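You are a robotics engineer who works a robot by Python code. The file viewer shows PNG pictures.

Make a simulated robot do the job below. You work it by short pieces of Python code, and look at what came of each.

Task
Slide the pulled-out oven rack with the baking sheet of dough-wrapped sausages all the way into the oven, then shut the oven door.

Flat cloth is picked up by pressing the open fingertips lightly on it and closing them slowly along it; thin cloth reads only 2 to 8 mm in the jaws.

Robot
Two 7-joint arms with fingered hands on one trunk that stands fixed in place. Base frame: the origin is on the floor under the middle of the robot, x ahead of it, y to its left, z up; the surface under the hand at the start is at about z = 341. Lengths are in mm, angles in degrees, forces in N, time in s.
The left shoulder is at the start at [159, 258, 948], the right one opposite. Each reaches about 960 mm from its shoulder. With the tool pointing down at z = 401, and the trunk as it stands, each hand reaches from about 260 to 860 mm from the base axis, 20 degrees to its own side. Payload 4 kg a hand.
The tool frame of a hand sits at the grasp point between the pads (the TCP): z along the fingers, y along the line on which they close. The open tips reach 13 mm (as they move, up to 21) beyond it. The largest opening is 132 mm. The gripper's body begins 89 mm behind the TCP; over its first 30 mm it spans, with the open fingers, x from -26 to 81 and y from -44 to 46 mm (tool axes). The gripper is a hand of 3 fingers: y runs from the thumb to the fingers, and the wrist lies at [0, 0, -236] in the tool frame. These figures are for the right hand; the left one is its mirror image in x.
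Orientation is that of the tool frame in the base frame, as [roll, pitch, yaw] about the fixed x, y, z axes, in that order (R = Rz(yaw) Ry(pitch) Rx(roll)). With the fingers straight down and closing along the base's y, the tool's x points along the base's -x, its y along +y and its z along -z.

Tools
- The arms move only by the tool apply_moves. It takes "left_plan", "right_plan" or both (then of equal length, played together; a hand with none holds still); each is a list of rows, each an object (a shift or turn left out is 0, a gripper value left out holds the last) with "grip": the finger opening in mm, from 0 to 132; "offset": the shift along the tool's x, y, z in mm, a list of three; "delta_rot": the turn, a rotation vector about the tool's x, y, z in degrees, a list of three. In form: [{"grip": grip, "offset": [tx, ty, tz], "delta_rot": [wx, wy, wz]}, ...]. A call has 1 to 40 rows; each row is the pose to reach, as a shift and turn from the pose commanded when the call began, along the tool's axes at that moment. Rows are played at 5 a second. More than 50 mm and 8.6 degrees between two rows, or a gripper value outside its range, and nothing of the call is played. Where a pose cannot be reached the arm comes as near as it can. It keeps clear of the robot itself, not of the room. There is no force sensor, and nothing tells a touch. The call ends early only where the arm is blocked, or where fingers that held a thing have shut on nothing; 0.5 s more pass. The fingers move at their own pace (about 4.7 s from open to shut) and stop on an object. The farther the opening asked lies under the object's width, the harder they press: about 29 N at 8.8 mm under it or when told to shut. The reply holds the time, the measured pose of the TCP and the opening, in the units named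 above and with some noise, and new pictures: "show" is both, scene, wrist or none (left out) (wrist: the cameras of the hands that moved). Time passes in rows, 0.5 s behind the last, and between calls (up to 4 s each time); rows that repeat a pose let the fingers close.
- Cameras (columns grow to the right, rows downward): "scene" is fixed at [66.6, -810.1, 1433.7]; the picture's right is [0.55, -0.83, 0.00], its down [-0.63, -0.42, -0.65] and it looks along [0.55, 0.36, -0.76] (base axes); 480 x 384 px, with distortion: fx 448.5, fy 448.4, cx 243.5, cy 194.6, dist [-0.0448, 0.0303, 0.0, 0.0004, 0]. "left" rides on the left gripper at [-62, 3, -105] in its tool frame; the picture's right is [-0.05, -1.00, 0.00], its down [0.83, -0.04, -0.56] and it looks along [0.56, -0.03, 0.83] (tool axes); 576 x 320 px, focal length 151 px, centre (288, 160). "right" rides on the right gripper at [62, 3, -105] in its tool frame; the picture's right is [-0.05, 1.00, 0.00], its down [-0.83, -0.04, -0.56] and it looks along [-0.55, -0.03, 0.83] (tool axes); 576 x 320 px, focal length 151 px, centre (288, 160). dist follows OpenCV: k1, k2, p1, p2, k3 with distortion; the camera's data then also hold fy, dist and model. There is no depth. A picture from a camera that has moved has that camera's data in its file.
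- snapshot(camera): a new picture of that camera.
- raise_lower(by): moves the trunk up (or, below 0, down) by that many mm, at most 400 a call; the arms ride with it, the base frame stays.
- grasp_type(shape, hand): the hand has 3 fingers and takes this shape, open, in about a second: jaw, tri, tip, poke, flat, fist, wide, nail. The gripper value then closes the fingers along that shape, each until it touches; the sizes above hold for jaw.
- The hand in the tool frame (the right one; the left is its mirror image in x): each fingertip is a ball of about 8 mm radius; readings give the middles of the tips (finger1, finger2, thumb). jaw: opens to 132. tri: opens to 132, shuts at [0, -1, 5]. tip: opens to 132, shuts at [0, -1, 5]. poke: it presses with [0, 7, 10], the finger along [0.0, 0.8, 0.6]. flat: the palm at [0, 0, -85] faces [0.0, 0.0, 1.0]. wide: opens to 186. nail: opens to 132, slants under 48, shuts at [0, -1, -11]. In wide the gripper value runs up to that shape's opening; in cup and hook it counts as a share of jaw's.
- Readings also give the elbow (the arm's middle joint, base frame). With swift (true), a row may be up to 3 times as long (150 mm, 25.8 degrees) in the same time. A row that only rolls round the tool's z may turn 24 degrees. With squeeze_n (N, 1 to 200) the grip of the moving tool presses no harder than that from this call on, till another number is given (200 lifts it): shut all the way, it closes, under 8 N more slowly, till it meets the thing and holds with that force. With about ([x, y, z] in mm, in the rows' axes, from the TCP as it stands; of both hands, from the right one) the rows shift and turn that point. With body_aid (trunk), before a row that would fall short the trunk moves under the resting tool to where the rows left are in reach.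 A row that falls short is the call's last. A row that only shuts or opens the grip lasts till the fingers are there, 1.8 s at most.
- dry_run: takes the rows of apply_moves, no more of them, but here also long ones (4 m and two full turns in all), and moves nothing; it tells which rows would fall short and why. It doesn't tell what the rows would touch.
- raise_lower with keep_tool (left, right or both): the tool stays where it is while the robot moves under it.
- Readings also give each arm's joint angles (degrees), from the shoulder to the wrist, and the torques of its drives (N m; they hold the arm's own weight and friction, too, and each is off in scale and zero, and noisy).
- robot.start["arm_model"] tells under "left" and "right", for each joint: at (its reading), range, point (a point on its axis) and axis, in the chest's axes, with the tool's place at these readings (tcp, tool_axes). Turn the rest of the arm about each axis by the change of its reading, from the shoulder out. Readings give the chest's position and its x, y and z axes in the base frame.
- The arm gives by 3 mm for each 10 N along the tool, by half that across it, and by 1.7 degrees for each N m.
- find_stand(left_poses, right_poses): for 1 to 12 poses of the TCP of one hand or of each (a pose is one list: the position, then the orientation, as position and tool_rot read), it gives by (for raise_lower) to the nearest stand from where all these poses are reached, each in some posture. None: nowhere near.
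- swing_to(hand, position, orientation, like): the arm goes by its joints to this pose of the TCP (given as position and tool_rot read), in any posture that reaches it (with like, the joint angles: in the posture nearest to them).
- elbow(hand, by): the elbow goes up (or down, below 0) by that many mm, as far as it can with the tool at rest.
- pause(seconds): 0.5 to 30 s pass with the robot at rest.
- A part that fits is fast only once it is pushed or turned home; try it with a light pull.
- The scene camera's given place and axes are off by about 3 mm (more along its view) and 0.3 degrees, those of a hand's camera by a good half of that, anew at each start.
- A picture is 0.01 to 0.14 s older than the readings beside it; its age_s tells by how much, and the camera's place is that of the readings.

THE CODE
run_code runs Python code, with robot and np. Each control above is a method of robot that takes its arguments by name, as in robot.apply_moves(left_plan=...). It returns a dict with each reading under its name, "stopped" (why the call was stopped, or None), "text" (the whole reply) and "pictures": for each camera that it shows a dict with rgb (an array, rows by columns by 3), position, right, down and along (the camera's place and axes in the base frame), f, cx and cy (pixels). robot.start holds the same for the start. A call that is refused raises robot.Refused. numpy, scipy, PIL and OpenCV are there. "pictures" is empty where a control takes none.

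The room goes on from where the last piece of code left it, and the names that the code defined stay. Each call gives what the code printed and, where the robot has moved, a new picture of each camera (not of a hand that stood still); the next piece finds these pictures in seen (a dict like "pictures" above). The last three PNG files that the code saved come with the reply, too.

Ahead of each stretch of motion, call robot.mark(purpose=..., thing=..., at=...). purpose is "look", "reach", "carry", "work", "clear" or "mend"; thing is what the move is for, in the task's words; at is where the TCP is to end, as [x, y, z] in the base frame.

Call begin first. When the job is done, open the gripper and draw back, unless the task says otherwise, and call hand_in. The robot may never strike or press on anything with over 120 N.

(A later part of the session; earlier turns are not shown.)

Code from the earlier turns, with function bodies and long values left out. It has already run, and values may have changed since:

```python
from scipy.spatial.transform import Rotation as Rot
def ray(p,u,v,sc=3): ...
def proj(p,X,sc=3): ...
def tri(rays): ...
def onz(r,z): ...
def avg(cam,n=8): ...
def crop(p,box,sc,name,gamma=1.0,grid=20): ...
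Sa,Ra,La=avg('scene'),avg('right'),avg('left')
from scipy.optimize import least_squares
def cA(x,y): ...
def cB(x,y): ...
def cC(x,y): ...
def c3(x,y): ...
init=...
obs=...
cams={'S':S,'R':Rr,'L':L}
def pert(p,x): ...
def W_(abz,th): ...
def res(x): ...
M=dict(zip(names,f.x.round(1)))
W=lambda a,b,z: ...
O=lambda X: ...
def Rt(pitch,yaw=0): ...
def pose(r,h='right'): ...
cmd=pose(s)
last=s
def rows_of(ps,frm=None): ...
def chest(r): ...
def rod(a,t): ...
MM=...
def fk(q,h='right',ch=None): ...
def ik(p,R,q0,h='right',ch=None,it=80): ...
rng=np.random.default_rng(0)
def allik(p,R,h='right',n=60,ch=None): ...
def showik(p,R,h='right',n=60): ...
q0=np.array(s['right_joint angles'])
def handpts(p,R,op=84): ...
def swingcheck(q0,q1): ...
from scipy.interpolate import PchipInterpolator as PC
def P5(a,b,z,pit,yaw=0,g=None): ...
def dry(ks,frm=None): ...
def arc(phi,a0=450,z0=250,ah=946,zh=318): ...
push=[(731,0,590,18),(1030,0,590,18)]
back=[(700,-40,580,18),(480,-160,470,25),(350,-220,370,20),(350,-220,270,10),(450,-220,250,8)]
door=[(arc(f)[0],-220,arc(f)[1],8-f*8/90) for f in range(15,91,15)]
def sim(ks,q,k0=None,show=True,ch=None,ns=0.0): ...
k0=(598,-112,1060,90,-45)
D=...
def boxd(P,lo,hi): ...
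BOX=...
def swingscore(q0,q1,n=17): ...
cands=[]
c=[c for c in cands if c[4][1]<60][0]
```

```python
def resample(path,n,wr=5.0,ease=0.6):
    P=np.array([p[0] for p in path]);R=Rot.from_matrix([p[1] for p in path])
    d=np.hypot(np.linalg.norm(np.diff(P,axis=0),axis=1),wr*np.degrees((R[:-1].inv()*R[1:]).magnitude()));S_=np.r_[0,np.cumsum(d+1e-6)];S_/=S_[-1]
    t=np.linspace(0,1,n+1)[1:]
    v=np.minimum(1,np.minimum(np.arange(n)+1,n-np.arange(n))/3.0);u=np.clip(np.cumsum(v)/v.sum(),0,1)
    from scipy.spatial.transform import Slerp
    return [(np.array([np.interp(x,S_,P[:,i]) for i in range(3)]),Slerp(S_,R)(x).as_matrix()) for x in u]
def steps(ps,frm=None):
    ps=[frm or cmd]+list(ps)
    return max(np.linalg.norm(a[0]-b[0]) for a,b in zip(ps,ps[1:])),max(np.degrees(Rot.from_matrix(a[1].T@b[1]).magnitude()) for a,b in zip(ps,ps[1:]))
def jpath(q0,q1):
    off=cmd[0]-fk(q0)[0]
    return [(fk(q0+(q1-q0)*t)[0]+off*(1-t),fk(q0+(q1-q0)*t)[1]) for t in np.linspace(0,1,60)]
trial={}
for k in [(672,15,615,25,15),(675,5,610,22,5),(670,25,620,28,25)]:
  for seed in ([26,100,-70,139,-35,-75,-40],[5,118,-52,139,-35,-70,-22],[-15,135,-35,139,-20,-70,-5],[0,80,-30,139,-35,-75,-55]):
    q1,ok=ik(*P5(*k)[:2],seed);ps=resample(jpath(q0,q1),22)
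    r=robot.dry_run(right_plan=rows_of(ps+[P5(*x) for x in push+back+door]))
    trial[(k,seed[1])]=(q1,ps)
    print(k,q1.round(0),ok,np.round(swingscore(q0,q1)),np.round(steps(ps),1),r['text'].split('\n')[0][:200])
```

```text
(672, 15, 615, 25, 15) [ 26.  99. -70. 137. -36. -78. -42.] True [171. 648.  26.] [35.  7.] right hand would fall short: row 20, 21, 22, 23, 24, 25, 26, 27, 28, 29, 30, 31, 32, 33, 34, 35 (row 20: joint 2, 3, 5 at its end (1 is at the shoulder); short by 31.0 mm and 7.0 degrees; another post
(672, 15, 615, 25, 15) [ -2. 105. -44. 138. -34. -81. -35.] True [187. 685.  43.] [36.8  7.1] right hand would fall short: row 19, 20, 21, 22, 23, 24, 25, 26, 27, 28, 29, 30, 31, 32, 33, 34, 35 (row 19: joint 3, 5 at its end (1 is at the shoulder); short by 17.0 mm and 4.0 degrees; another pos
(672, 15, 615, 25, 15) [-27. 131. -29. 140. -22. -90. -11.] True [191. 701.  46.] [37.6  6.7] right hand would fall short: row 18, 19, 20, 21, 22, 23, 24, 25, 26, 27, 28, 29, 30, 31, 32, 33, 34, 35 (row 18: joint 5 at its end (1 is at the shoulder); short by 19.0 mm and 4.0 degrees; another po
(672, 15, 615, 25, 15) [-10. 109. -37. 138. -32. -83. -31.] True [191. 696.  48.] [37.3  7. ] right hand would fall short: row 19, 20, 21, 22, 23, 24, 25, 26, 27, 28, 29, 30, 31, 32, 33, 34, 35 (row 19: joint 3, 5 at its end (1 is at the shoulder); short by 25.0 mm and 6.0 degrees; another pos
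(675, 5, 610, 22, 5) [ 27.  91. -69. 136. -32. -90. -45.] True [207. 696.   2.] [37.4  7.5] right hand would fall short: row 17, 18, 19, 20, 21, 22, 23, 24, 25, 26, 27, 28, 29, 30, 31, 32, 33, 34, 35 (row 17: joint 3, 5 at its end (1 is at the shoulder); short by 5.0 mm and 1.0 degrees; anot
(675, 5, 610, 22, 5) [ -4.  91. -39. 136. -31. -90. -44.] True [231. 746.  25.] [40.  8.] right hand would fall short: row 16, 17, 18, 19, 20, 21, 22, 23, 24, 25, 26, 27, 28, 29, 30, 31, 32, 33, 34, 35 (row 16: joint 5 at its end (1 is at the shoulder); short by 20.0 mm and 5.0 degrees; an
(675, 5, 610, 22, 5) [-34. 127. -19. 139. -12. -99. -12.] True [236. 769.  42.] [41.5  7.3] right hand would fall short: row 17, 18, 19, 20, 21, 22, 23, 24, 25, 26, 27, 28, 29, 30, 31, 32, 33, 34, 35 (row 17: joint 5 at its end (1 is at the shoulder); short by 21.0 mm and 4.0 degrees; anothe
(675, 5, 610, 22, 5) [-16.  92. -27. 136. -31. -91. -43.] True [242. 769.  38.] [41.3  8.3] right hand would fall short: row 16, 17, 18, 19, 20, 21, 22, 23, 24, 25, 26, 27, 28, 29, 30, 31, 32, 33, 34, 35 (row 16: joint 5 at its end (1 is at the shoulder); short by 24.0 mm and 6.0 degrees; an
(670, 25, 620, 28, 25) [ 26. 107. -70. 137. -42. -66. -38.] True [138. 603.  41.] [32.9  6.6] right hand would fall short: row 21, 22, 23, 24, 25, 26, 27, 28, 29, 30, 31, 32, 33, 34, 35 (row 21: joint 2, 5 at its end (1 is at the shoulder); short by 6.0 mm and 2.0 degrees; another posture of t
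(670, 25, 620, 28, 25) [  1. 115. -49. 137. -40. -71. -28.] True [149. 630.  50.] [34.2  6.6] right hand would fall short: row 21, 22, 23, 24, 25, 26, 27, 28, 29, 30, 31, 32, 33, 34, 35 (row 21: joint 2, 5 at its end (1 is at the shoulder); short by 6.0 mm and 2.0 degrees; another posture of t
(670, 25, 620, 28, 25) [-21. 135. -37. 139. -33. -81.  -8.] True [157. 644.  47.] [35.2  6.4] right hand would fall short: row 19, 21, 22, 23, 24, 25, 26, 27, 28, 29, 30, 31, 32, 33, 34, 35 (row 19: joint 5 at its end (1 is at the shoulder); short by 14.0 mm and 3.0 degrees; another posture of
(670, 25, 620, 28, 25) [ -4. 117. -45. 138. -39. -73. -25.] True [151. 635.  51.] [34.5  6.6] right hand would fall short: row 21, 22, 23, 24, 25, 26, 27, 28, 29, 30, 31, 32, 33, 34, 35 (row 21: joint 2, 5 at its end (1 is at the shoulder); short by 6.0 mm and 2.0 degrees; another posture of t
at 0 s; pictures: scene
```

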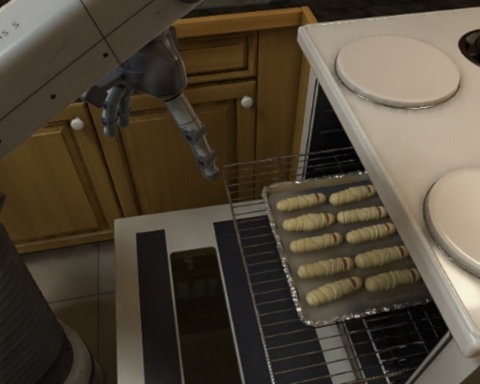

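```python
k=(655,35,645,28,30)
p,R,_=P5(*k);q1,ok=ik(p,R,[3,116,-50,138,-45,-66,-26]);sc=swingscore(q0,q1,33);print(q1,ok,sc)
assert ok and sc[0]<180 and sc[2]>45
eul=lambda R:[float(v) for v in Rot.from_matrix(R).as_euler('xyz',degrees=True)]
def rep(r):
    global last; last=r
    p,R=pose(r);z=O(R[:,2])
    print('t',r['clock'],'stop',r['stopped'],'abz',O(p),'err',O(p-cmd[0]),'pitch',np.degrees(np.arcsin(-z[2])).round(1),'yaw',np.degrees(np.arctan2(z[1],z[0])).round(1),'g',r['right_gripper_width'])
    print(' q',r['right_joint angles'],'el',O(r['right_elbow']),'\n tq',r['right_joint torques'],'chest',r['chest position'],'tips',r['right_fingertips'])
robot.mark(purpose='reach',thing='oven rack',at=[float(v) for v in W(719,0,594)])
r=robot.swing_to(hand='right',position=[float(v) for v in p],orientation=eul(R),like=[float(v) for v in q1]);cmd=(p,R);rep(r);print(r['text'])
R1=avg('right',3);crop(R1,(0,0,576,320),3,'a.png',0.8)
```

```text
[  4.7 120.8 -52.8 140.9 -43.8 -68.7 -25.7] True (np.float64(130.1508859467412), np.float64(589.106894656199), np.float64(62.146350125122105))
t 5.2 stop None abz [655.2  35.6 645. ] err [0.2 0.6 0. ] pitch 28.1 yaw 30.0 g 131.8
 q [6.8, 120.8, -55.0, 141.8, -44.5, -68.7, -26.5] el [ 557.1 -236.8 1086.7] 
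 tq [3.66, 8.13, 1.55, 2.49, -0.34, -0.52, 0.19] chest [128.0, -2.2, 965.6] tips [[12.4, 74.1, 5.3], [-12.1, 73.9, 5.1], [0.1, -74.6, 3.5]]
clock: 5.2
left_position: [410.0, -70.9, 987.0]
left_tool_rot: [179.9, -0.2, -179.9]
left_gripper_width: 131.8
left_shape: jaw
left_fingertips: [[-11.8, 73.6, 4.6], [12.5, 74.2, 5.0], [-0.5, -75.0, 4.0]]
left_joint angles: [133.8, 4.5, -63.7, 93.6, -70.1, 115.2, 7.6]
left_joint torques: [15.78, 1.81, 8.79, -1.39, 0.85, 0.14, -0.04]
left_elbow: [482.3, 255.6, 1058.7]
right_position: [488.5, -438.1, 645.0]
right_tool_rot: [-118.1, 0.0, -105.0]
right_gripper_width: 131.8
right_shape: jaw
right_fingertips: [[12.4, 74.1, 5.3], [-12.1, 73.9, 5.1], [0.1, -74.6, 3.5]]
right_joint angles: [6.8, 120.8, -55.0, 141.8, -44.5, -68.7, -26.5]
right_joint torques: [3.66, 8.13, 1.55, 2.49, -0.34, -0.52, 0.19]
right_elbow: [226.5, -561.4, 1086.7]
trunk travel left (down, up): [-29.0, 433.0]
chest position: [128.0, -2.2, 965.6]
chest axes: [[0.8871, 0.0009, -0.4616], [0.0, 1.0, 0.0019], [0.4616, -0.0017, 0.8871]]
at 5 s; pictures: scene, right, a.png
```

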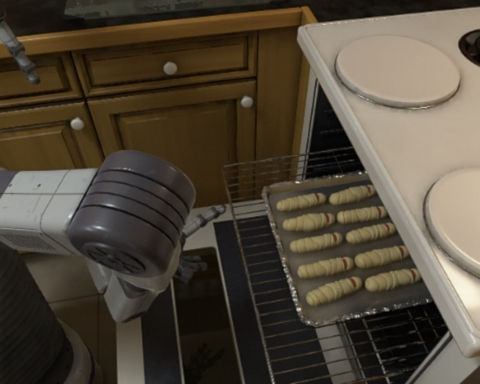

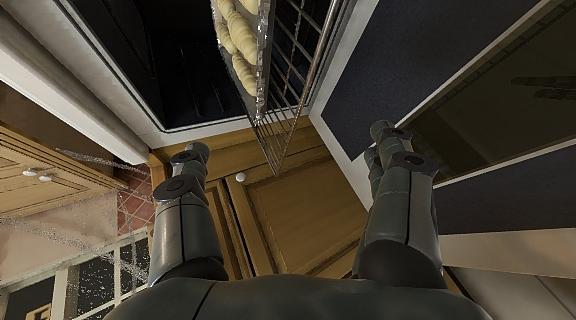

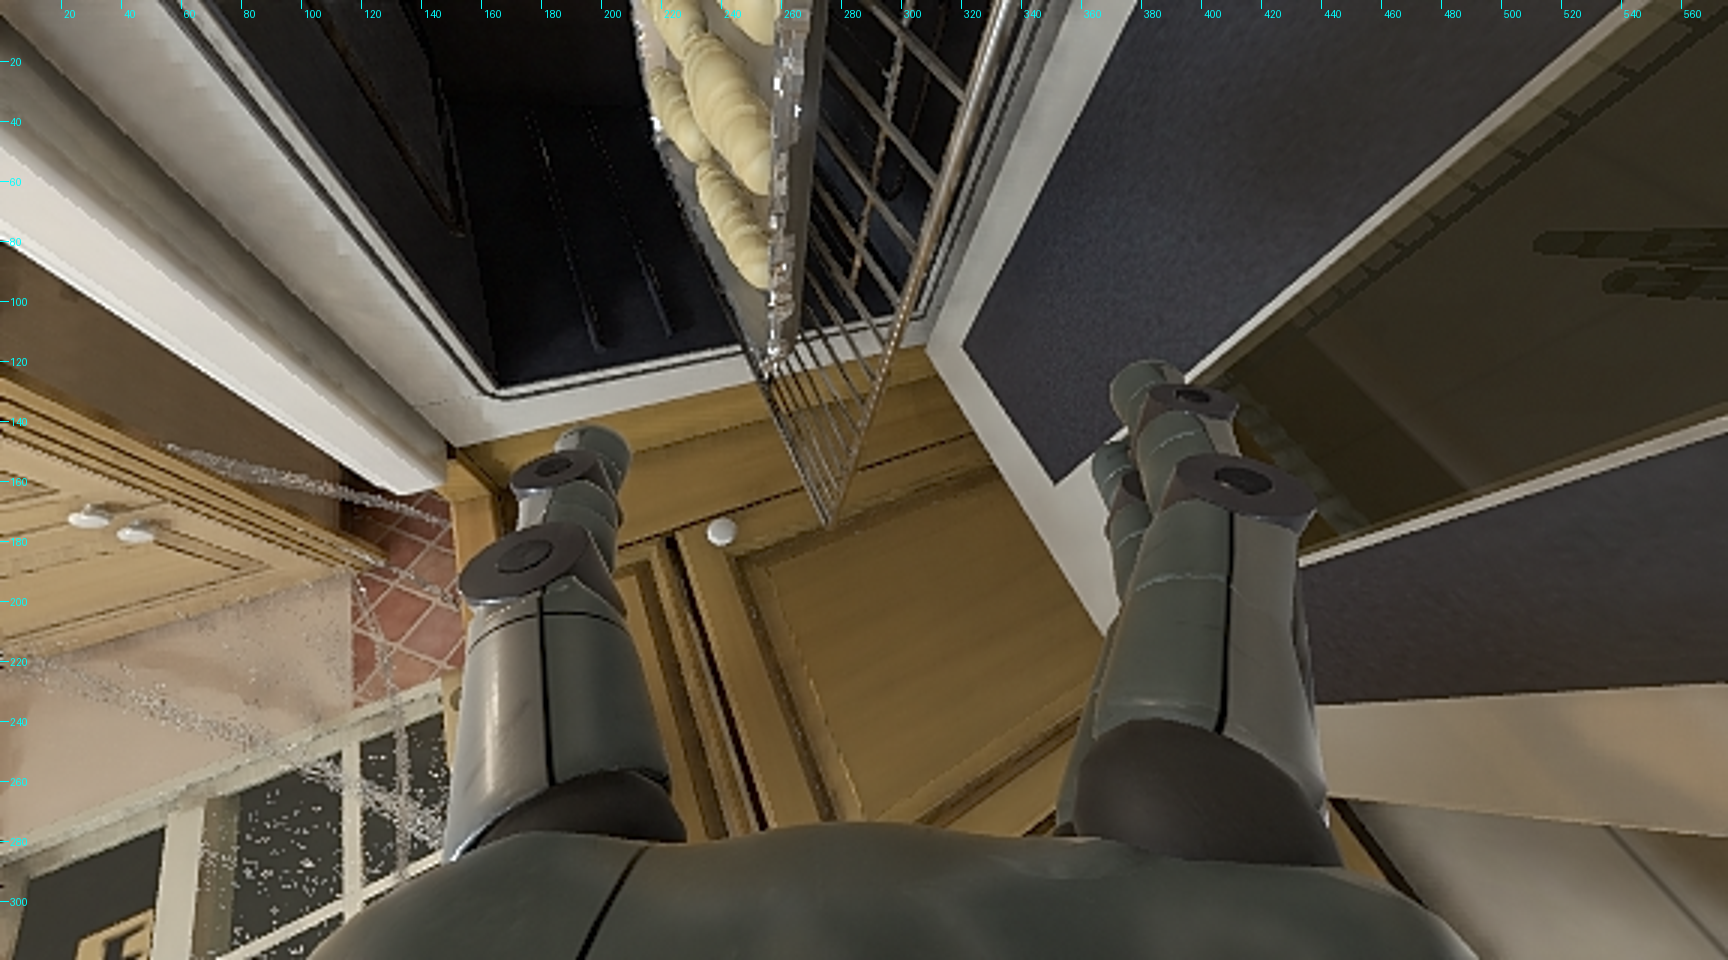

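```python
def rayO(p,u,v,sc=3):
    o,d=ray(p,u+sc/2-0.5,v+sc/2-0.5,sc);return O(o),O(d)
def onax(r,i,val):
    o,d=r;return o+d*(val-o[i])/d[i]
print('cam',O(R1['position']))
for uv in[(1006,0),(968,120),(925,255),(870,415),(832,530)]: print('bar',onax(rayO(R1,*uv),0,731))
for nm,uv,i,v in[('s2o',(1056,486),2,340),('s2i',(962,347),2,340),('hinge corner',(925,347),2,340),('hinge corner',(925,347),1,377),('face top',(452,447),1,377),('gasket',(490,402),1,320),('back top',(445,100),1,303),('rib1 front',(600,352),1,303),('rib1 back',(527,108),1,303),('rib2 f',(674,338),1,303),('rib2 b',(588,105),1,303),('lip',(398,495),1,380),('lip b',(445,487),1,380),('tray rim',(790,50),2,620),('tray bottom',(826,10),2,594),('tray corner',(775,372),2,620)]: print(nm,onax(rayO(R1,*uv),i,v))
crop(R1,(120,0,360,180),6,'a.png',0.45)
```

```text
cam [604.2 -64.3 692.9]
bar [731.  -32.2 582.7]
bar [731.   -6.1 582. ]
bar [731.   39.1 580.9]
bar [731.  141.5 581.5]
bar [731.  313.4 580.6]
s2o [687.9 307.8 340. ]
s2i [886.4 301.1 340. ]
hinge corner [943.4 356.5 340. ]
hinge corner [960.  377.  322.8]
face top [969.6 377.  875.1]
gasket [963.2 320.  819.8]
back top [1461.   303.   807.8]
rib1 front [982.5 303.  719.6]
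rib1 back [1441.8  303.   718.4]
rib2 f [983.7 303.  649.3]
rib2 b [1450.7  303.   642. ]
lip [931.6 380.  920.4]
lip b [927.7 380.  885.3]
tray rim [779.4  -3.3 620. ]
tray bottom [810.3  -4.2 594. ]
tray corner [781.9 147.7 620. ]
at 5 s; pictures: a.png
```

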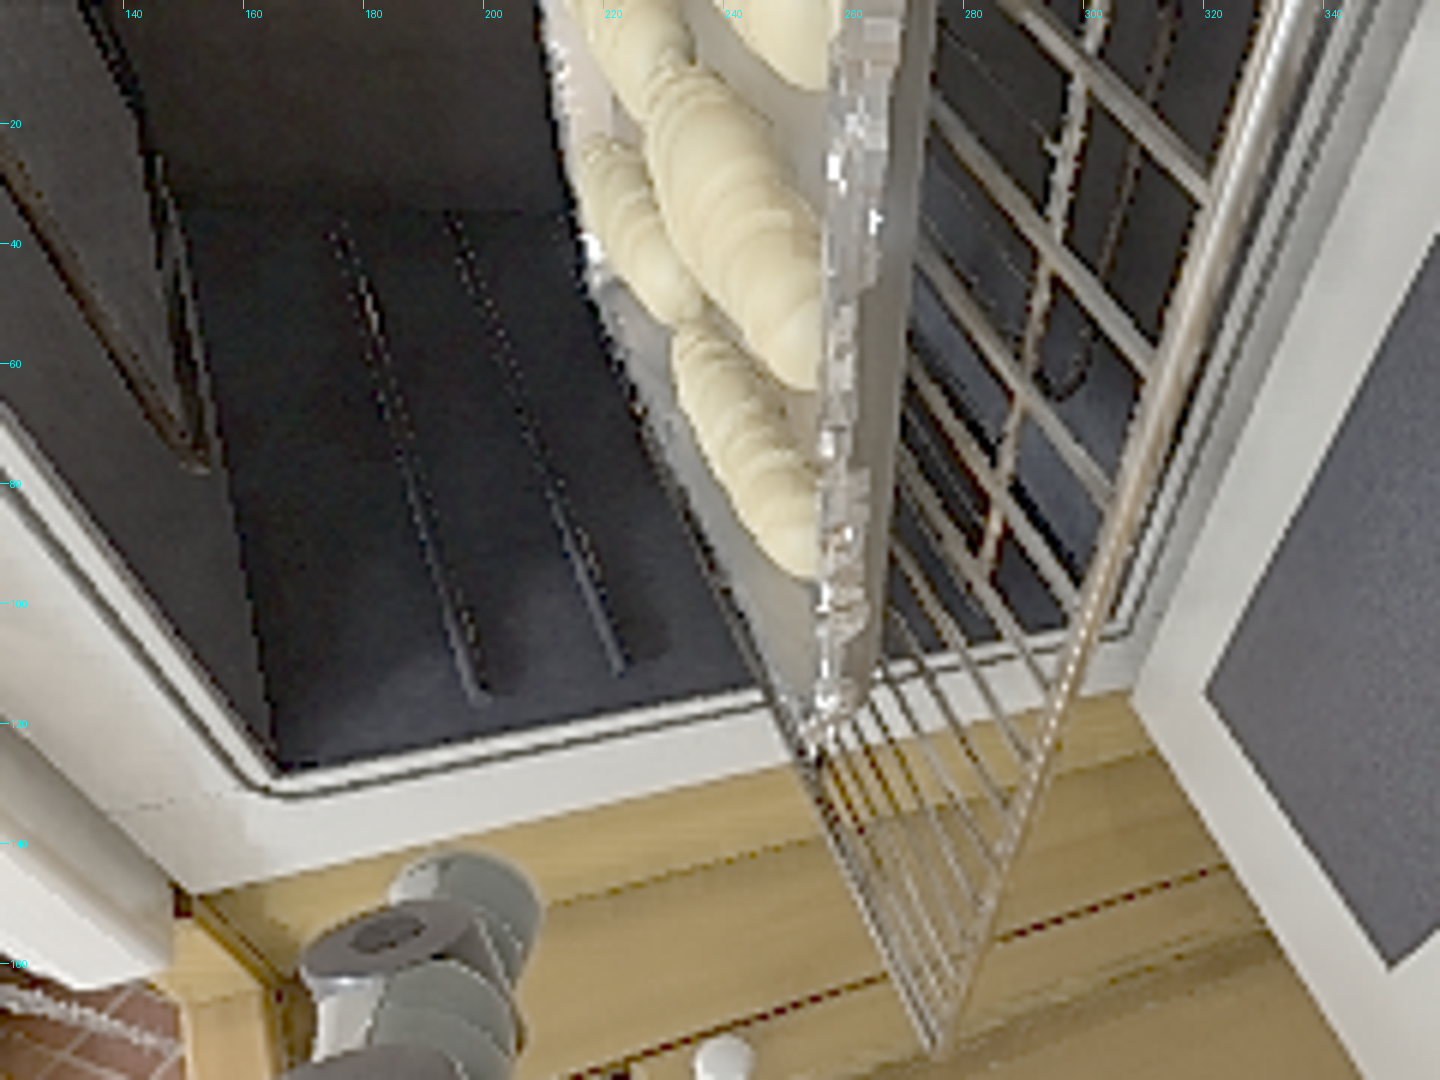

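```python
def cD(x,y): return (120+x/6,y/6)
cams['R1']=R1
obs+=[('R1',cD(1287,0),('ar',None,'zr')),('R1',cD(1165,380),('ar',None,'zr')),('R1',cD(1020,830),('ar',None,'zr')),('R1',cD(941,1070),('ar','rbf','zr')),('R1',cD(1389,972),('s2o','sbf','zd')),('R1',cD(1204,694),('s2i','sbf','zd')),('R1',cD(1130,694),('af','bf','zd')),('R1',cD(258,803),('af','gbf','gt')),('R1',cD(1130,632),('af','gbf','gb')),('R1',cD(0,470),('af',None,'gt')),('R1',cD(184,894),('af','bf',None)),('R1',c3(1104,635),(None,'bf','zd')),('R1',c3(1728,833),('ae',None,'zd')),('R1',c3(1330,798),('ae',None,'zd')),('R1',c3(1728,683),('s1o',None,'zd')),('R1',c3(1728,430),('s1i',None,'zd')),('R1',c3(1138,0),('s2i',None,'zd'))]
def fit():
    global M,CC
    ck=list(cams);free=[i for i,o in enumerate(obs) if None in o[2]];names=list(init);n=len(names);m6=6*len(ck)
    def res(x):
        m=dict(zip(names,x)); cx=x[n:n+m6].reshape(-1,6); fr=dict(zip(free,x[n+m6:]))
        cc={k:pert(cams[k],cx[i]) for i,k in enumerate(ck)}; r=[]
        for i,(c,uv,ks) in enumerate(obs):
            X=W_([m[k] if k else fr[i] for k in ks],m['th'])
            r+=list((proj(cc[c],X,1)[0,:2]+0.5-np.array(uv))/0.5)
        r+=list((cx/np.array([[3,3,3,.3,.3,.3]]+[[2,2,2,.25,.25,.25]]*(len(ck)-1))).ravel())
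        return np.array(r)
    f0=[]
    for i in free:
        c,uv,ks=obs[i];j=ks.index(None);kn=[t for t in range(3) if t!=j];o,d=rayO(cams[c],uv[0]-.5,uv[1]-.5,1)
        t=(np.array([init[ks[t]] for t in kn])-o[kn])@d[kn]/(d[kn]@d[kn]);f0.append(o[j]+t*d[j])
    f=least_squares(res,np.r_[[init[k] for k in names],np.zeros(m6),f0],loss='soft_l1');M={k:float(v) for k,v in zip(names,f.x.round(1))};print(M);print(f.x[n:n+m6].reshape(-1,6));print(f.fun[:2*len(obs)]*.5)
    CC={k:pert(cams[k],f.x[n:n+m6].reshape(-1,6)[i]) for i,k in enumerate(ck)}
fit()
ks=[(680,15,615,22,15),(700,0,592,16,0),(1020,0,590,16,0)]
print(dry(ks));print(dry(ks+back+door))
_=sim(ks+back+door,last['right_joint angles'],k,ns=1)
```

```text
{'th': 44.9, 'zd': 339.6, 'ae': 398.9, 'bf': 374.6, 'bn': -378.0, 's1o': 461.4, 's1i': 549.2, 's2o': 696.4, 's2i': 898.6, 'sbf': 308.0, 'sbn': -308.9, 'ar': 728.9, 'zr': 589.4, 'rbf': 296.5, 'rbn': -299.1, 'af': 968.2, 'gt': 822.8, 'gb': 350.6, 'gbf': 318.7, 'gbn': -323.1, 'ztop': 852.2}
[[ 0.6  3.1 -0.7 -0.3  0.1  0.1]
 [-1.1 -0.2  1.9 -0.1 -0.5  0. ]
 [-0.7  0.3 -0.5 -0.5 -0.  -0. ]
 [ 2.  -1.3 -0.7 -0.5 -0.4 -0.1]]
[ 0.1  0.4 -0.4  0.2  0.6  0.3  0.1 -0.8  0.3 -0.9  0.1 -0.  -0.8  0.1  0.   0.2  0.2  0.  -0.6 -0.1 -0.3 -0.3  0.3  0.2 -0.1 -0.2 -0.2 -0.2  0.1
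  0.3  0.7  0.8 -2.4  0.6  0.1 -0.2  0.2  0.4 -0.2 -0.  -0.3 -0.1  0.1 -0.   0.1 -0.   0.2 -0.2 -0.1  0.2  0.2 -1.1 -0.4 -0.2  0.   0.4  0.1 -0.1
  0.4 -0.  -0.4 -0.4 -0.5  0.4  0.1 -0.1 -0.3 -0.4 -0.2 -0.3  1.1  0.5  3.2  0.1 -0.3  0.1  0.1  0.  -0.2  0.   0.2  0.1 -0.1 -0.  -0.4 -0.1 -0.1
 -0.9  0.9 -0.2 -0.3  0.5 -2.1  0.3  0.3 -1.  -0.3  0.5 -0.2  0.1  0.1  0.3  0.5 -0.2 -0.   0.7  0.  -0.8 -0.  -1.1  0.1  0.3  0.   0. ]
every row is in reach
right hand would fall short: row 8 (row 8: the arm would meet the robot's body; short by 54.0 mm and 1.0 degrees; another posture of the arm reaches the last pose; with body_aid the robot looks for a place from which the rows are in reach)
[680.  15. 615.  22.  15.] [  4. 100. -49. 135. -37. -82. -38.] True el [ 558. -286.  975.]
[700.   0. 592.  16.   0.] [  7.  80. -45. 127. -36. -93. -48.] True el [ 523. -310.  864.]
[1020.    0.  590.   16.    0.] [ 37.  65. -38.  77. -27. -46. -64.] True el [ 544. -246.  794.]
[700. -40. 580.  18.   0.] [  2.  89. -47. 127. -34. -91. -38.] True el [ 539. -306.  911.]
[ 480. -160.  470.   25.    0.] [ -14.   70.  -64.  116.  -57. -102.  -25.] True el [ 454. -349.  833.]
[ 350. -220.  370.   20.    0.] [ -15.   44.  -69.   82.  -68. -105.  -14.] True el [ 327. -342.  744.]
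[ 350. -220.  270.   10.    0.] [  -4.   21.  -68.   38.  -68. -102.    1.] True el [ 248. -248.  661.]
[ 450. -220.  250.    8.    0.] [  3.  24. -66.  33. -67. -95.   3.] True el [ 288. -235.  650.]
[ 449.3 -220.   380.7    6.7    0. ] [ -11.   46.  -62.   76.  -69. -107.  -13.] True el [ 350. -334.  738.]
[ 482.5 -220.   507.1    5.3    0. ] [ -22.   65.  -57.  104.  -67. -115.  -19.] False el [ 422. -363.  827.]
[ 547.2 -220.   620.6    4.     0. ] [-66.  38.  11. 123. -91. -78. -26.] False el [ 257. -410.  933.]
[ 639.1 -220.   713.5    2.7    0. ] [-66.  15.  38. 133. -91. -43. -30.] False el [ 139. -374.  939.]
[ 751.9 -220.   779.5    1.3    0. ] [-57.  25.  51. 130. -65. -35. -48.] True el [ 206. -397.  900.]
[ 878. -220.  814.    0.    0.] [-50.  44.  57. 115. -47. -34. -57.] True el [ 322. -405.  884.]
at 5 s; pictures: scene
```

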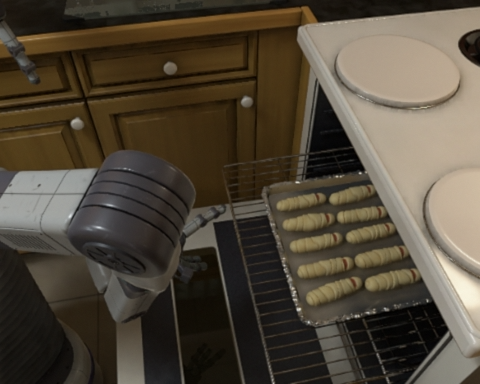

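```python
kc=np.array(k,float)
def spline(ks,n,k0=None):
    K=np.array([kc if k0 is None else k0]+[(list(x)+[0])[:5] for x in ks],float)
    d=np.r_[0,np.cumsum(np.hypot(np.linalg.norm(np.diff(K[:,:3],axis=0),axis=1),4*np.linalg.norm(np.diff(K[:,3:],axis=0),axis=1)))]
    f=PC(d,K);return resample([P5(*f(t))[:2] for t in np.linspace(0,d[-1],120)],n),K[-1]
def play(ps,**kw):
    global cmd
    r=robot.apply_moves(right_plan=rows_of(ps),**kw);cmd=(ps[-1][0],ps[-1][1]);rep(r)
    ex=[l for l in r['text'].split('\n') if not l.startswith(('left_','right_','clock','chest','trunk t'))]
    if ex:print(ex)
    return r
def go(ks,n,grip=None,g0=None,gn=None,**kw):
    global kc
    ps,ke=spline(ks,n)
    if grip is not None:
        g0=last['right_gripper_width'] if g0 is None else g0; gn=gn or n
        ps=[(p,R,float(np.clip(g0+(grip-g0)*min(1,(i+1)/gn),0,132))) for i,(p,R) in enumerate(ps)]
    print('steps',np.round(steps(ps),1));r=play(ps,**kw);kc=ke;return r
r=go([(678,15,612,21,14),(703,0,591,14,0)],21,grip=0,gn=18)
R2=avg('right',3);crop(R2,(180,40,400,240),6,'a.png',0.6)
```

```text
steps [4.6 1.8]
t 9.9 stop None abz [702.1  -1.1 591.4] err [-0.9 -1.1  0.4] pitch 14.3 yaw 0.1 g 0.0
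 q [6.3, 79.5, -45.5, 126.0, -38.4, -93.6, -48.0] el [ 523.2 -309.8  862.9] 
 tq [2.7, 7.65, 3.63, 5.27, -0.95, -0.41, 0.16] chest [127.8, -2.3, 965.6] tips [[12.6, 2.1, 4.0], [-11.9, 2.1, 2.6], [-0.4, -1.4, 1.8]]
["right joints allow a turn about the tool's z of: [270.0, -120.0]"]
at 10 s; pictures: scene, right, a.png
```

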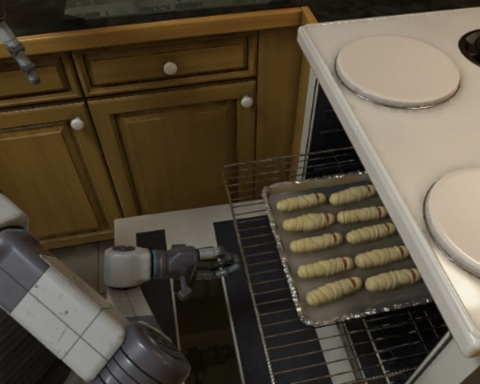

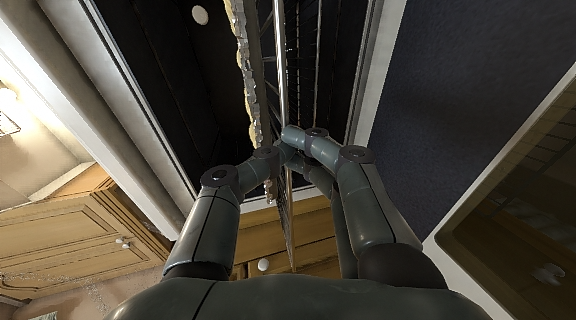

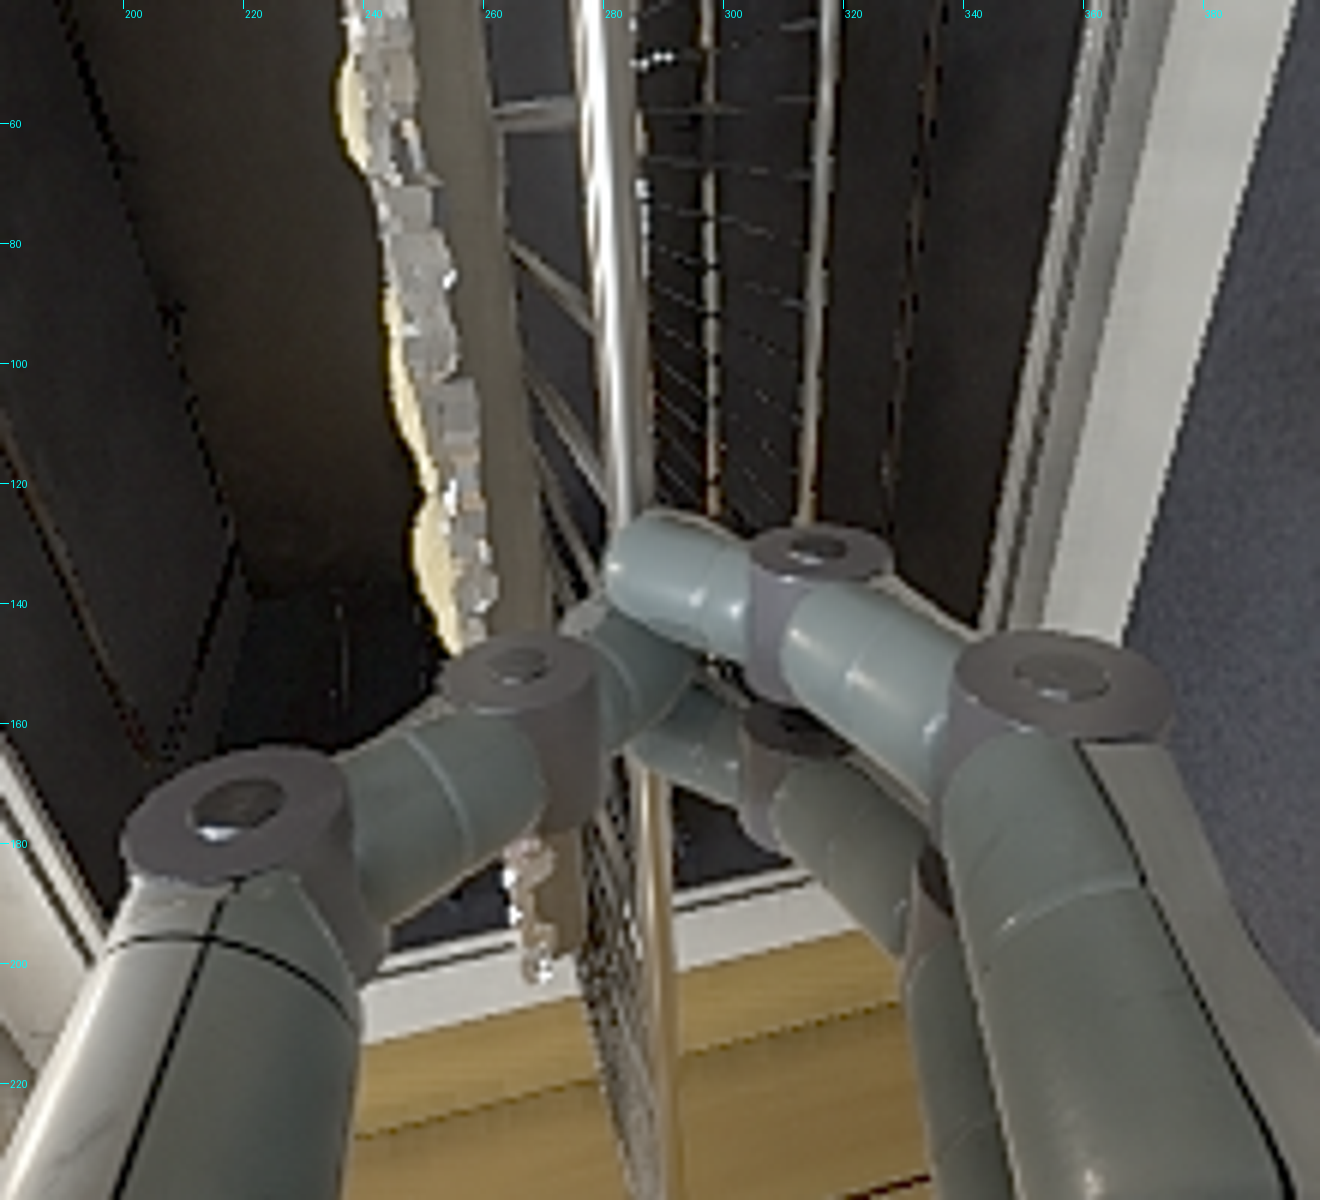

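```python
def rc(p,box,sc,x,y): return rayO(p,box[0]+x/sc-.5,box[1]+y/sc-.5,1)
for xy in[(602,0),(620,300),(630,480),(654,800),(668,1150)]: print(onax(rc(R2,(180,40),6,*xy),0,728))
def cross2(r1,r2):
    (o1,d1),(o2,d2)=r1,r2;i=[0,2];t=np.linalg.solve(np.stack([d1[i],-d2[i]],1),(o2-o1)[i]);return o1+t[0]*d1
print(cross2(rc(R2,(180,40),6,630,480),rc(R1,(120,0),6,1165,380)),cross2(rc(R2,(180,40),6,630,480),rc(CC['R1'],(120,0),6,1165,380)))
p,R=pose(last);tips=p+np.array(last['right_fingertips'])@R.T;print(O(tips),(proj(R2,tips,1)[:,:2]+.5-[180,40])*6)
print('lower rack front', [onax(rc(R2,(180,40),6,815,350),0,a) for a in(975,990,1010)], onax(rc(R1,(120,0),6,1020,400),0,990),cross2(rc(R2,(180,40),6,815,350),rc(Sa,(200,100),5,890,1290)))
print('back corner',onax(rc(R2,(180,40),6,245,597),1,303))
```

```text
[728.  -72.4 586.9]
[728.  -41.5 587.1]
[728.  -17.4 587.3]
[728.   42.4 586.7]
[728.  153.9 588.7]
[726.5 -17.9 587.6] [732.5 -15.9 586.3]
[[705.5 -13.7 588.4]
 [704.1  10.8 588.7]
 [704.2  -0.7 592.3]] [[663.5 564.7]
 [671.4 729.2]
 [641.9 662.7]]
lower rack front [array([975. ,  23.3, 452.6]), array([990. ,  26.7, 446.1]), array([1010. ,   31.2,  437.5])] [990.  178.1 445.1] [987.3  26.1 447.3]
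back corner [1470.6  303.   816.1]
at 10 s; pictures: none, as the robot has not moved
```

```python
robot.mark(purpose='work',thing='oven rack',at=[float(v) for v in W(975,0,588.5)])
r=go([(712,0,588.6,14),(738,0,588.5,14)],5)
e=O(pose(r)[0]-cmd[0])
if r['stopped'] is None and abs(e[0])<9 and abs(e[2])<4:
    r=go([(955,0,588.5,14)],16)
R3=avg('right',3);crop(R3,(180,40,400,240),6,'a.png',0.6)
```

```text
steps [11.8  0. ]
t 11.5 stop None abz [738.3   1.3 591.2] err [0.3 1.3 2.7] pitch 13.9 yaw 0.2 g 0.0
 q [8.0, 80.7, -43.6, 122.5, -35.8, -89.0, -47.3] el [ 525.5 -308.   865.8] 
 tq [1.92, 8.28, 2.91, 3.38, 0.47, 0.26, 0.24] chest [127.2, -1.7, 965.8] tips [[11.0, -0.7, 2.9], [-11.6, -0.1, 2.9], [-0.2, -2.2, 2.6]]
["right joints allow a turn about the tool's z of: [270.0, -120.0]"]
steps [15.5  0. ]
t 15.0 stop None abz [954.9   0.7 592.1] err [-0.1  0.7  3.6] pitch 13.7 yaw -0.0 g 0.0
 q [26.0, 72.0, -37.0, 91.3, -29.8, -57.8, -56.1] el [ 533.9 -277.6  825.6] 
 tq [4.39, 10.57, 5.81, 1.46, 0.53, 0.19, 0.21] chest [127.7, -2.0, 965.6] tips [[11.0, -0.7, 2.9], [-11.6, -0.1, 2.9], [0.8, -1.7, 2.0]]
["right joints allow a turn about the tool's z of: [360.0, -120.0]"]
at 15 s; pictures: scene, right, a.png
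```

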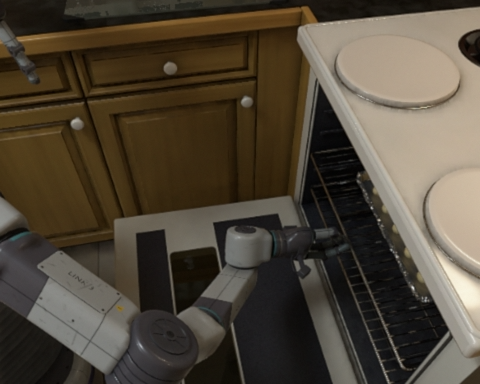

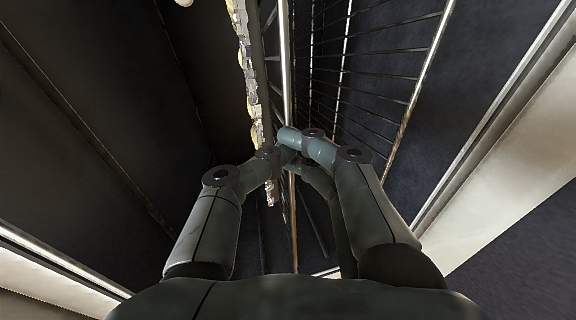

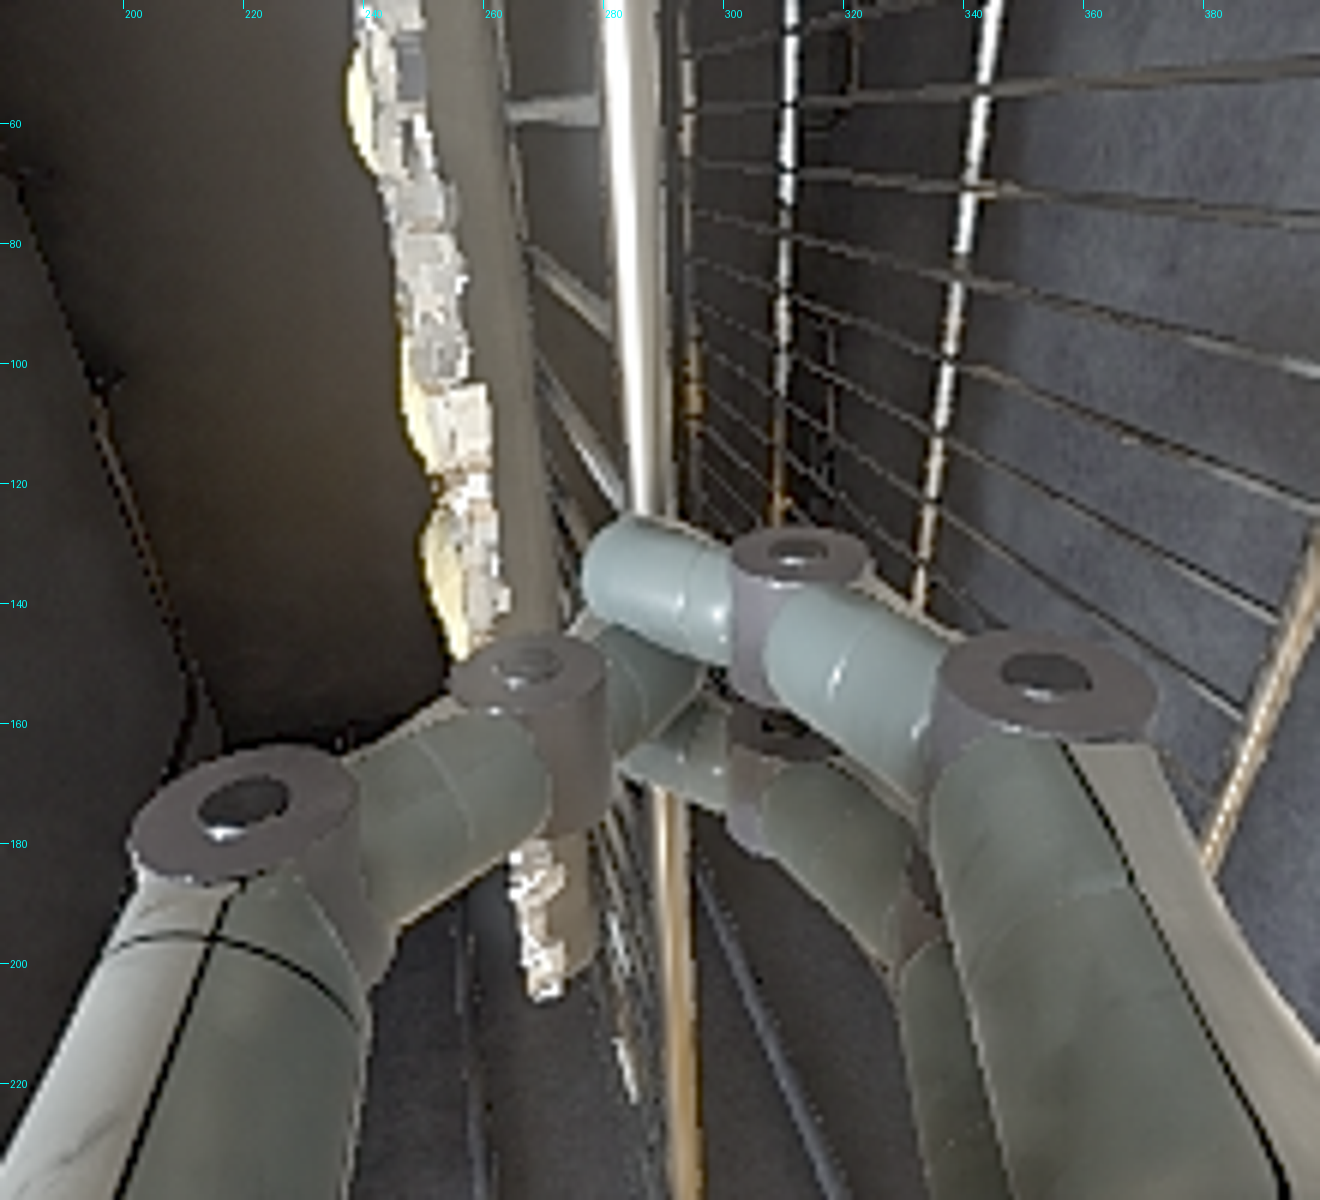

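```python
print('lower',cross2(rc(R3,(180,40),6,1262,715),rc(R2,(180,40),6,815,350)),onax(rc(R3,(180,40),6,1262,715),2,447))
print('bar',onax(rc(R3,(180,40),6,650,480),0,968))
r=go([(982,0,587.5,14)],6)
R4=avg('right',3);crop(R4,(180,40,400,240),6,'a.png',0.6)
```

```text
lower [983.3  55.4 449. ] [984.9  56.8 447. ]
bar [968.  -19.8 586.5]
steps [6.8 0. ]
t 16.6 stop None abz [973.1   0.4 591.9] err [-8.9  0.4  4.4] pitch 13.6 yaw 0.0 g 0.0
 q [28.9, 69.8, -37.1, 87.1, -30.2, -54.4, -57.6] el [ 534.4 -271.5  816. ] 
 tq [7.24, 12.25, 8.58, -3.74, 1.68, 0.82, 0.19] chest [126.8, -0.2, 965.5] tips [[12.3, -1.3, 1.6], [-12.4, -0.6, 2.2], [0.5, -0.4, 0.5]]
["right joints allow a turn about the tool's z of: [360.0, -120.0]"]
at 17 s; pictures: scene, right, a.png
```

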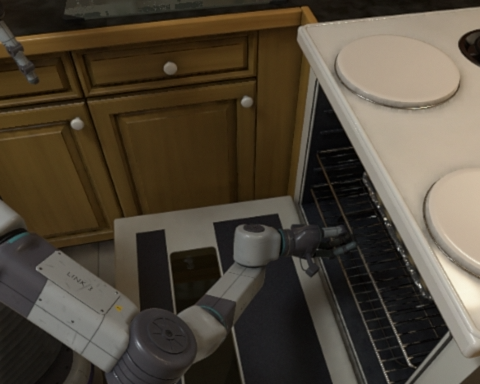

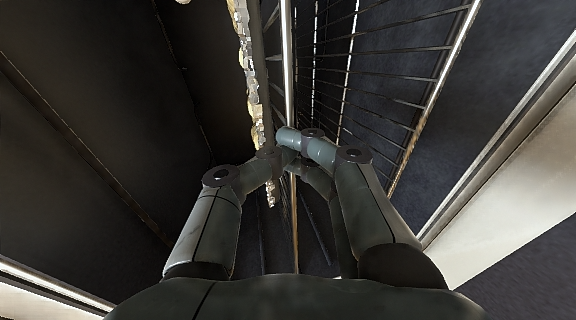

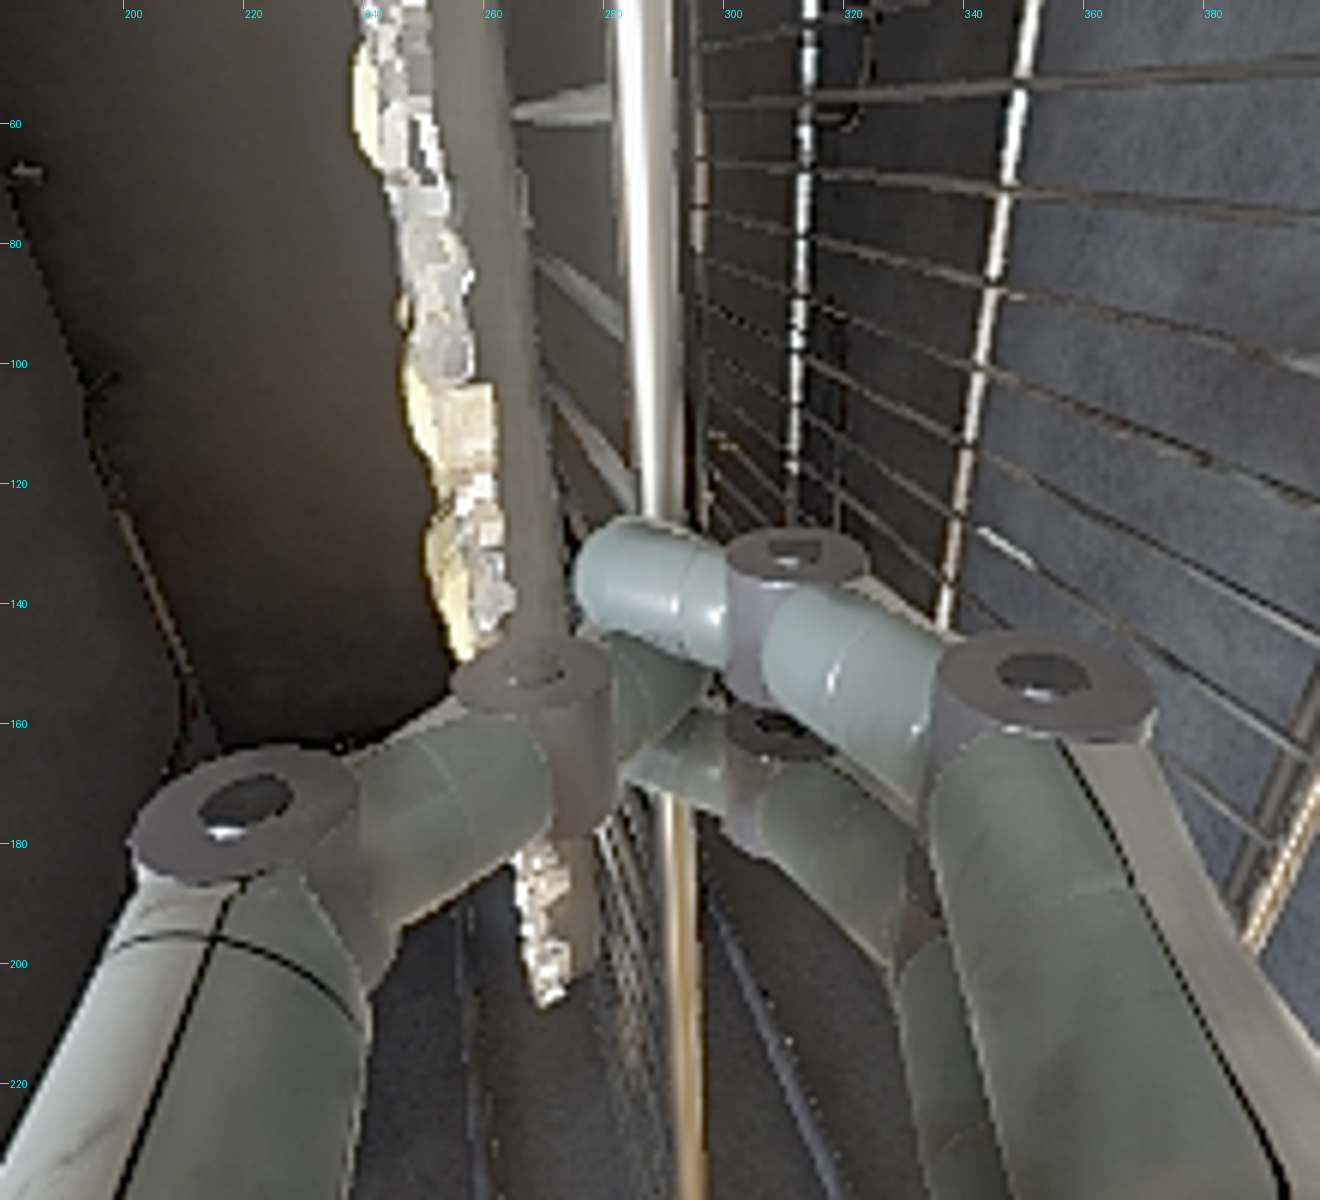

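```python
# finger joint geometry in the tool frame, from pictures taken already
def intool(pic,ps,uv,x):
    o,d=ray(pic,uv[0],uv[1],1);p,R=ps;o=R.T@(o-p);d=R.T@d;return o+d*(x-o[0])/d[0]
ps2=P5(702.1,-1.1,591.4,14.3,0.1)[:2];ps1=P5(655.2,35.6,645,28.1,30)[:2]
for xy,x in[((1062,680),22),((820,548),21),((235,803),10),((518,665),9)]:print('shut',intool(R2,ps2,(180+xy[0]/6,40+xy[1]/6),x))
for xy,x in[((1243,480),22),((1192,397),21),((525,555),10),((552,467),9)]:print('open',intool(R1,ps1,(xy[0]/3,xy[1]/3),x))
for bb,yw in[(-175,25),(-150,30)]:
    way=[(900,0,592,14,0),(660,-50,545,18,8),(470,bb+35,465,22,yw-6),(378,bb,375,19,yw),(362,bb,272,12,yw)]
    dr=[(450,bb,250,10,yw-12)]+[(arc(f)[0],bb,arc(f)[1],10-f*10/90,max(0,(yw-12)*(1-f/30))) for f in range(15,91,15)]
    print(bb,yw,dry(way+dr));_=sim(way+dr,last['right_joint angles'],kc,ns=1)
```

```text
shut [ 22.   33.2 -43.4]
shut [ 21.   19.2 -13.6]
shut [ 10.  -37.2 -39.3]
shut [  9.  -14.4 -14.7]
open [ 22.   55.1 -51.2]
open [ 21.   66.5 -20.3]
open [ 10.  -58.7 -47.9]
open [  9.  -72.6 -16.7]
-175 25 right hand would fall short: row 6 (row 6: the arm would meet the robot's body; short by 13.0 mm and 2.0 degrees; another posture of the arm reaches the last pose; with body_aid the robot looks for a place from which the rows are in reach)
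[900.   0. 592.  14.   0.] [ 20.  76. -37. 100. -30. -65. -53.] True el [ 532. -292.  843.]
[660. -50. 545.  18.   8.] [ -3.  86. -50. 123. -46. -89. -34.] True el [ 529. -314.  898.]
[ 470. -140.  465.   22.   19.] [-15.  72. -65. 109. -73. -95. -26.] True el [ 459. -349.  840.]
[ 378. -175.  375.   19.   25.] [-13.  52. -69.  80. -86. -96. -19.] True el [ 369. -347.  762.]
[ 362. -175.  272.   12.   25.] [ -3.  28. -69.  39. -90. -97.  -3.] True el [ 283. -269.  671.]
[ 450. -175.  250.   10.   13.] [  2.  27. -62.  36. -83. -91.  -0.] True el [ 298. -247.  657.]
[ 449.3 -175.   380.7    8.3    6.5] [ -13.   45.  -57.   79.  -78. -100.  -18.] True el [ 342. -337.  740.]
[ 482.5 -175.   507.1    6.7    0. ] [ -25.   61.  -50.  107.  -72. -110.  -27.] True el [ 400. -367.  817.]
[ 547.2 -175.   620.6    5.     0. ] [ -66.   80.  -10.  127.  -64. -115.  -25.] False el [ 484. -354.  921.]
[ 639.1 -175.   713.5    3.3    0. ] [-66.  24.  31. 137. -82. -53. -41.] False el [ 186. -394.  939.]
[ 751.9 -175.   779.5    1.7    0. ] [-58.  32.  47. 134. -58. -45. -56.] True el [ 245. -406.  905.]
[ 878. -175.  814.    0.    0.] [-49.  49.  53. 119. -42. -42. -63.] True el [ 349. -401.  882.]
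-150 30 right hand would fall short: row 6 (row 6: the arm would meet the robot's body; short by 10.0 mm and 1.0 degrees; another posture of the arm reaches the last pose; with body_aid the robot looks for a place from which the rows are in reach)
[900.   0. 592.  14.   0.] [ 20.  76. -37. 100. -30. -65. -53.] True el [ 532. -292.  843.]
[660. -50. 545.  18.   8.] [ -3.  86. -50. 123. -46. -89. -34.] True el [ 529. -314.  898.]
[ 470. -115.  465.   22.   24.] [-14.  72. -64. 109. -77. -92. -29.] True el [ 463. -347.  840.]
[ 378. -150.  375.   19.   30.] [-12.  52. -69.  81. -90. -93. -21.] True el [ 376. -345.  762.]
[ 362. -150.  272.   12.   30.] [ -2.  29. -69.  41. -95. -95.  -5.] True el [ 293. -270.  671.]
[ 450. -150.  250.   10.   18.] [  3.  27. -62.  37. -88. -90.  -2.] True el [ 304. -247.  656.]
[ 449.3 -150.   380.7    8.3    9. ] [-12.  44. -56.  79. -81. -99. -21.] True el [ 342. -333.  736.]
[ 482.5 -150.   507.1    6.7    0. ] [ -23.   58.  -48.  108.  -74. -108.  -31.] True el [ 390. -365.  805.]
[ 547.2 -150.   620.6    5.     0. ] [ -50.   80.  -24.  129.  -64. -115.  -30.] False el [ 486. -350.  906.]
[ 639.1 -150.   713.5    3.3    0. ] [-66.  31.  28. 138. -78. -61. -46.] False el [ 227. -405.  936.]
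[ 751.9 -150.   779.5    1.7    0. ] [-59.  37.  45. 136. -55. -51. -58.] True el [ 273. -409.  907.]
[ 878. -150.  814.    0.    0.] [-49.  52.  52. 120. -40. -46. -64.] True el [ 368. -398.  883.]
at 17 s; pictures: scene
```

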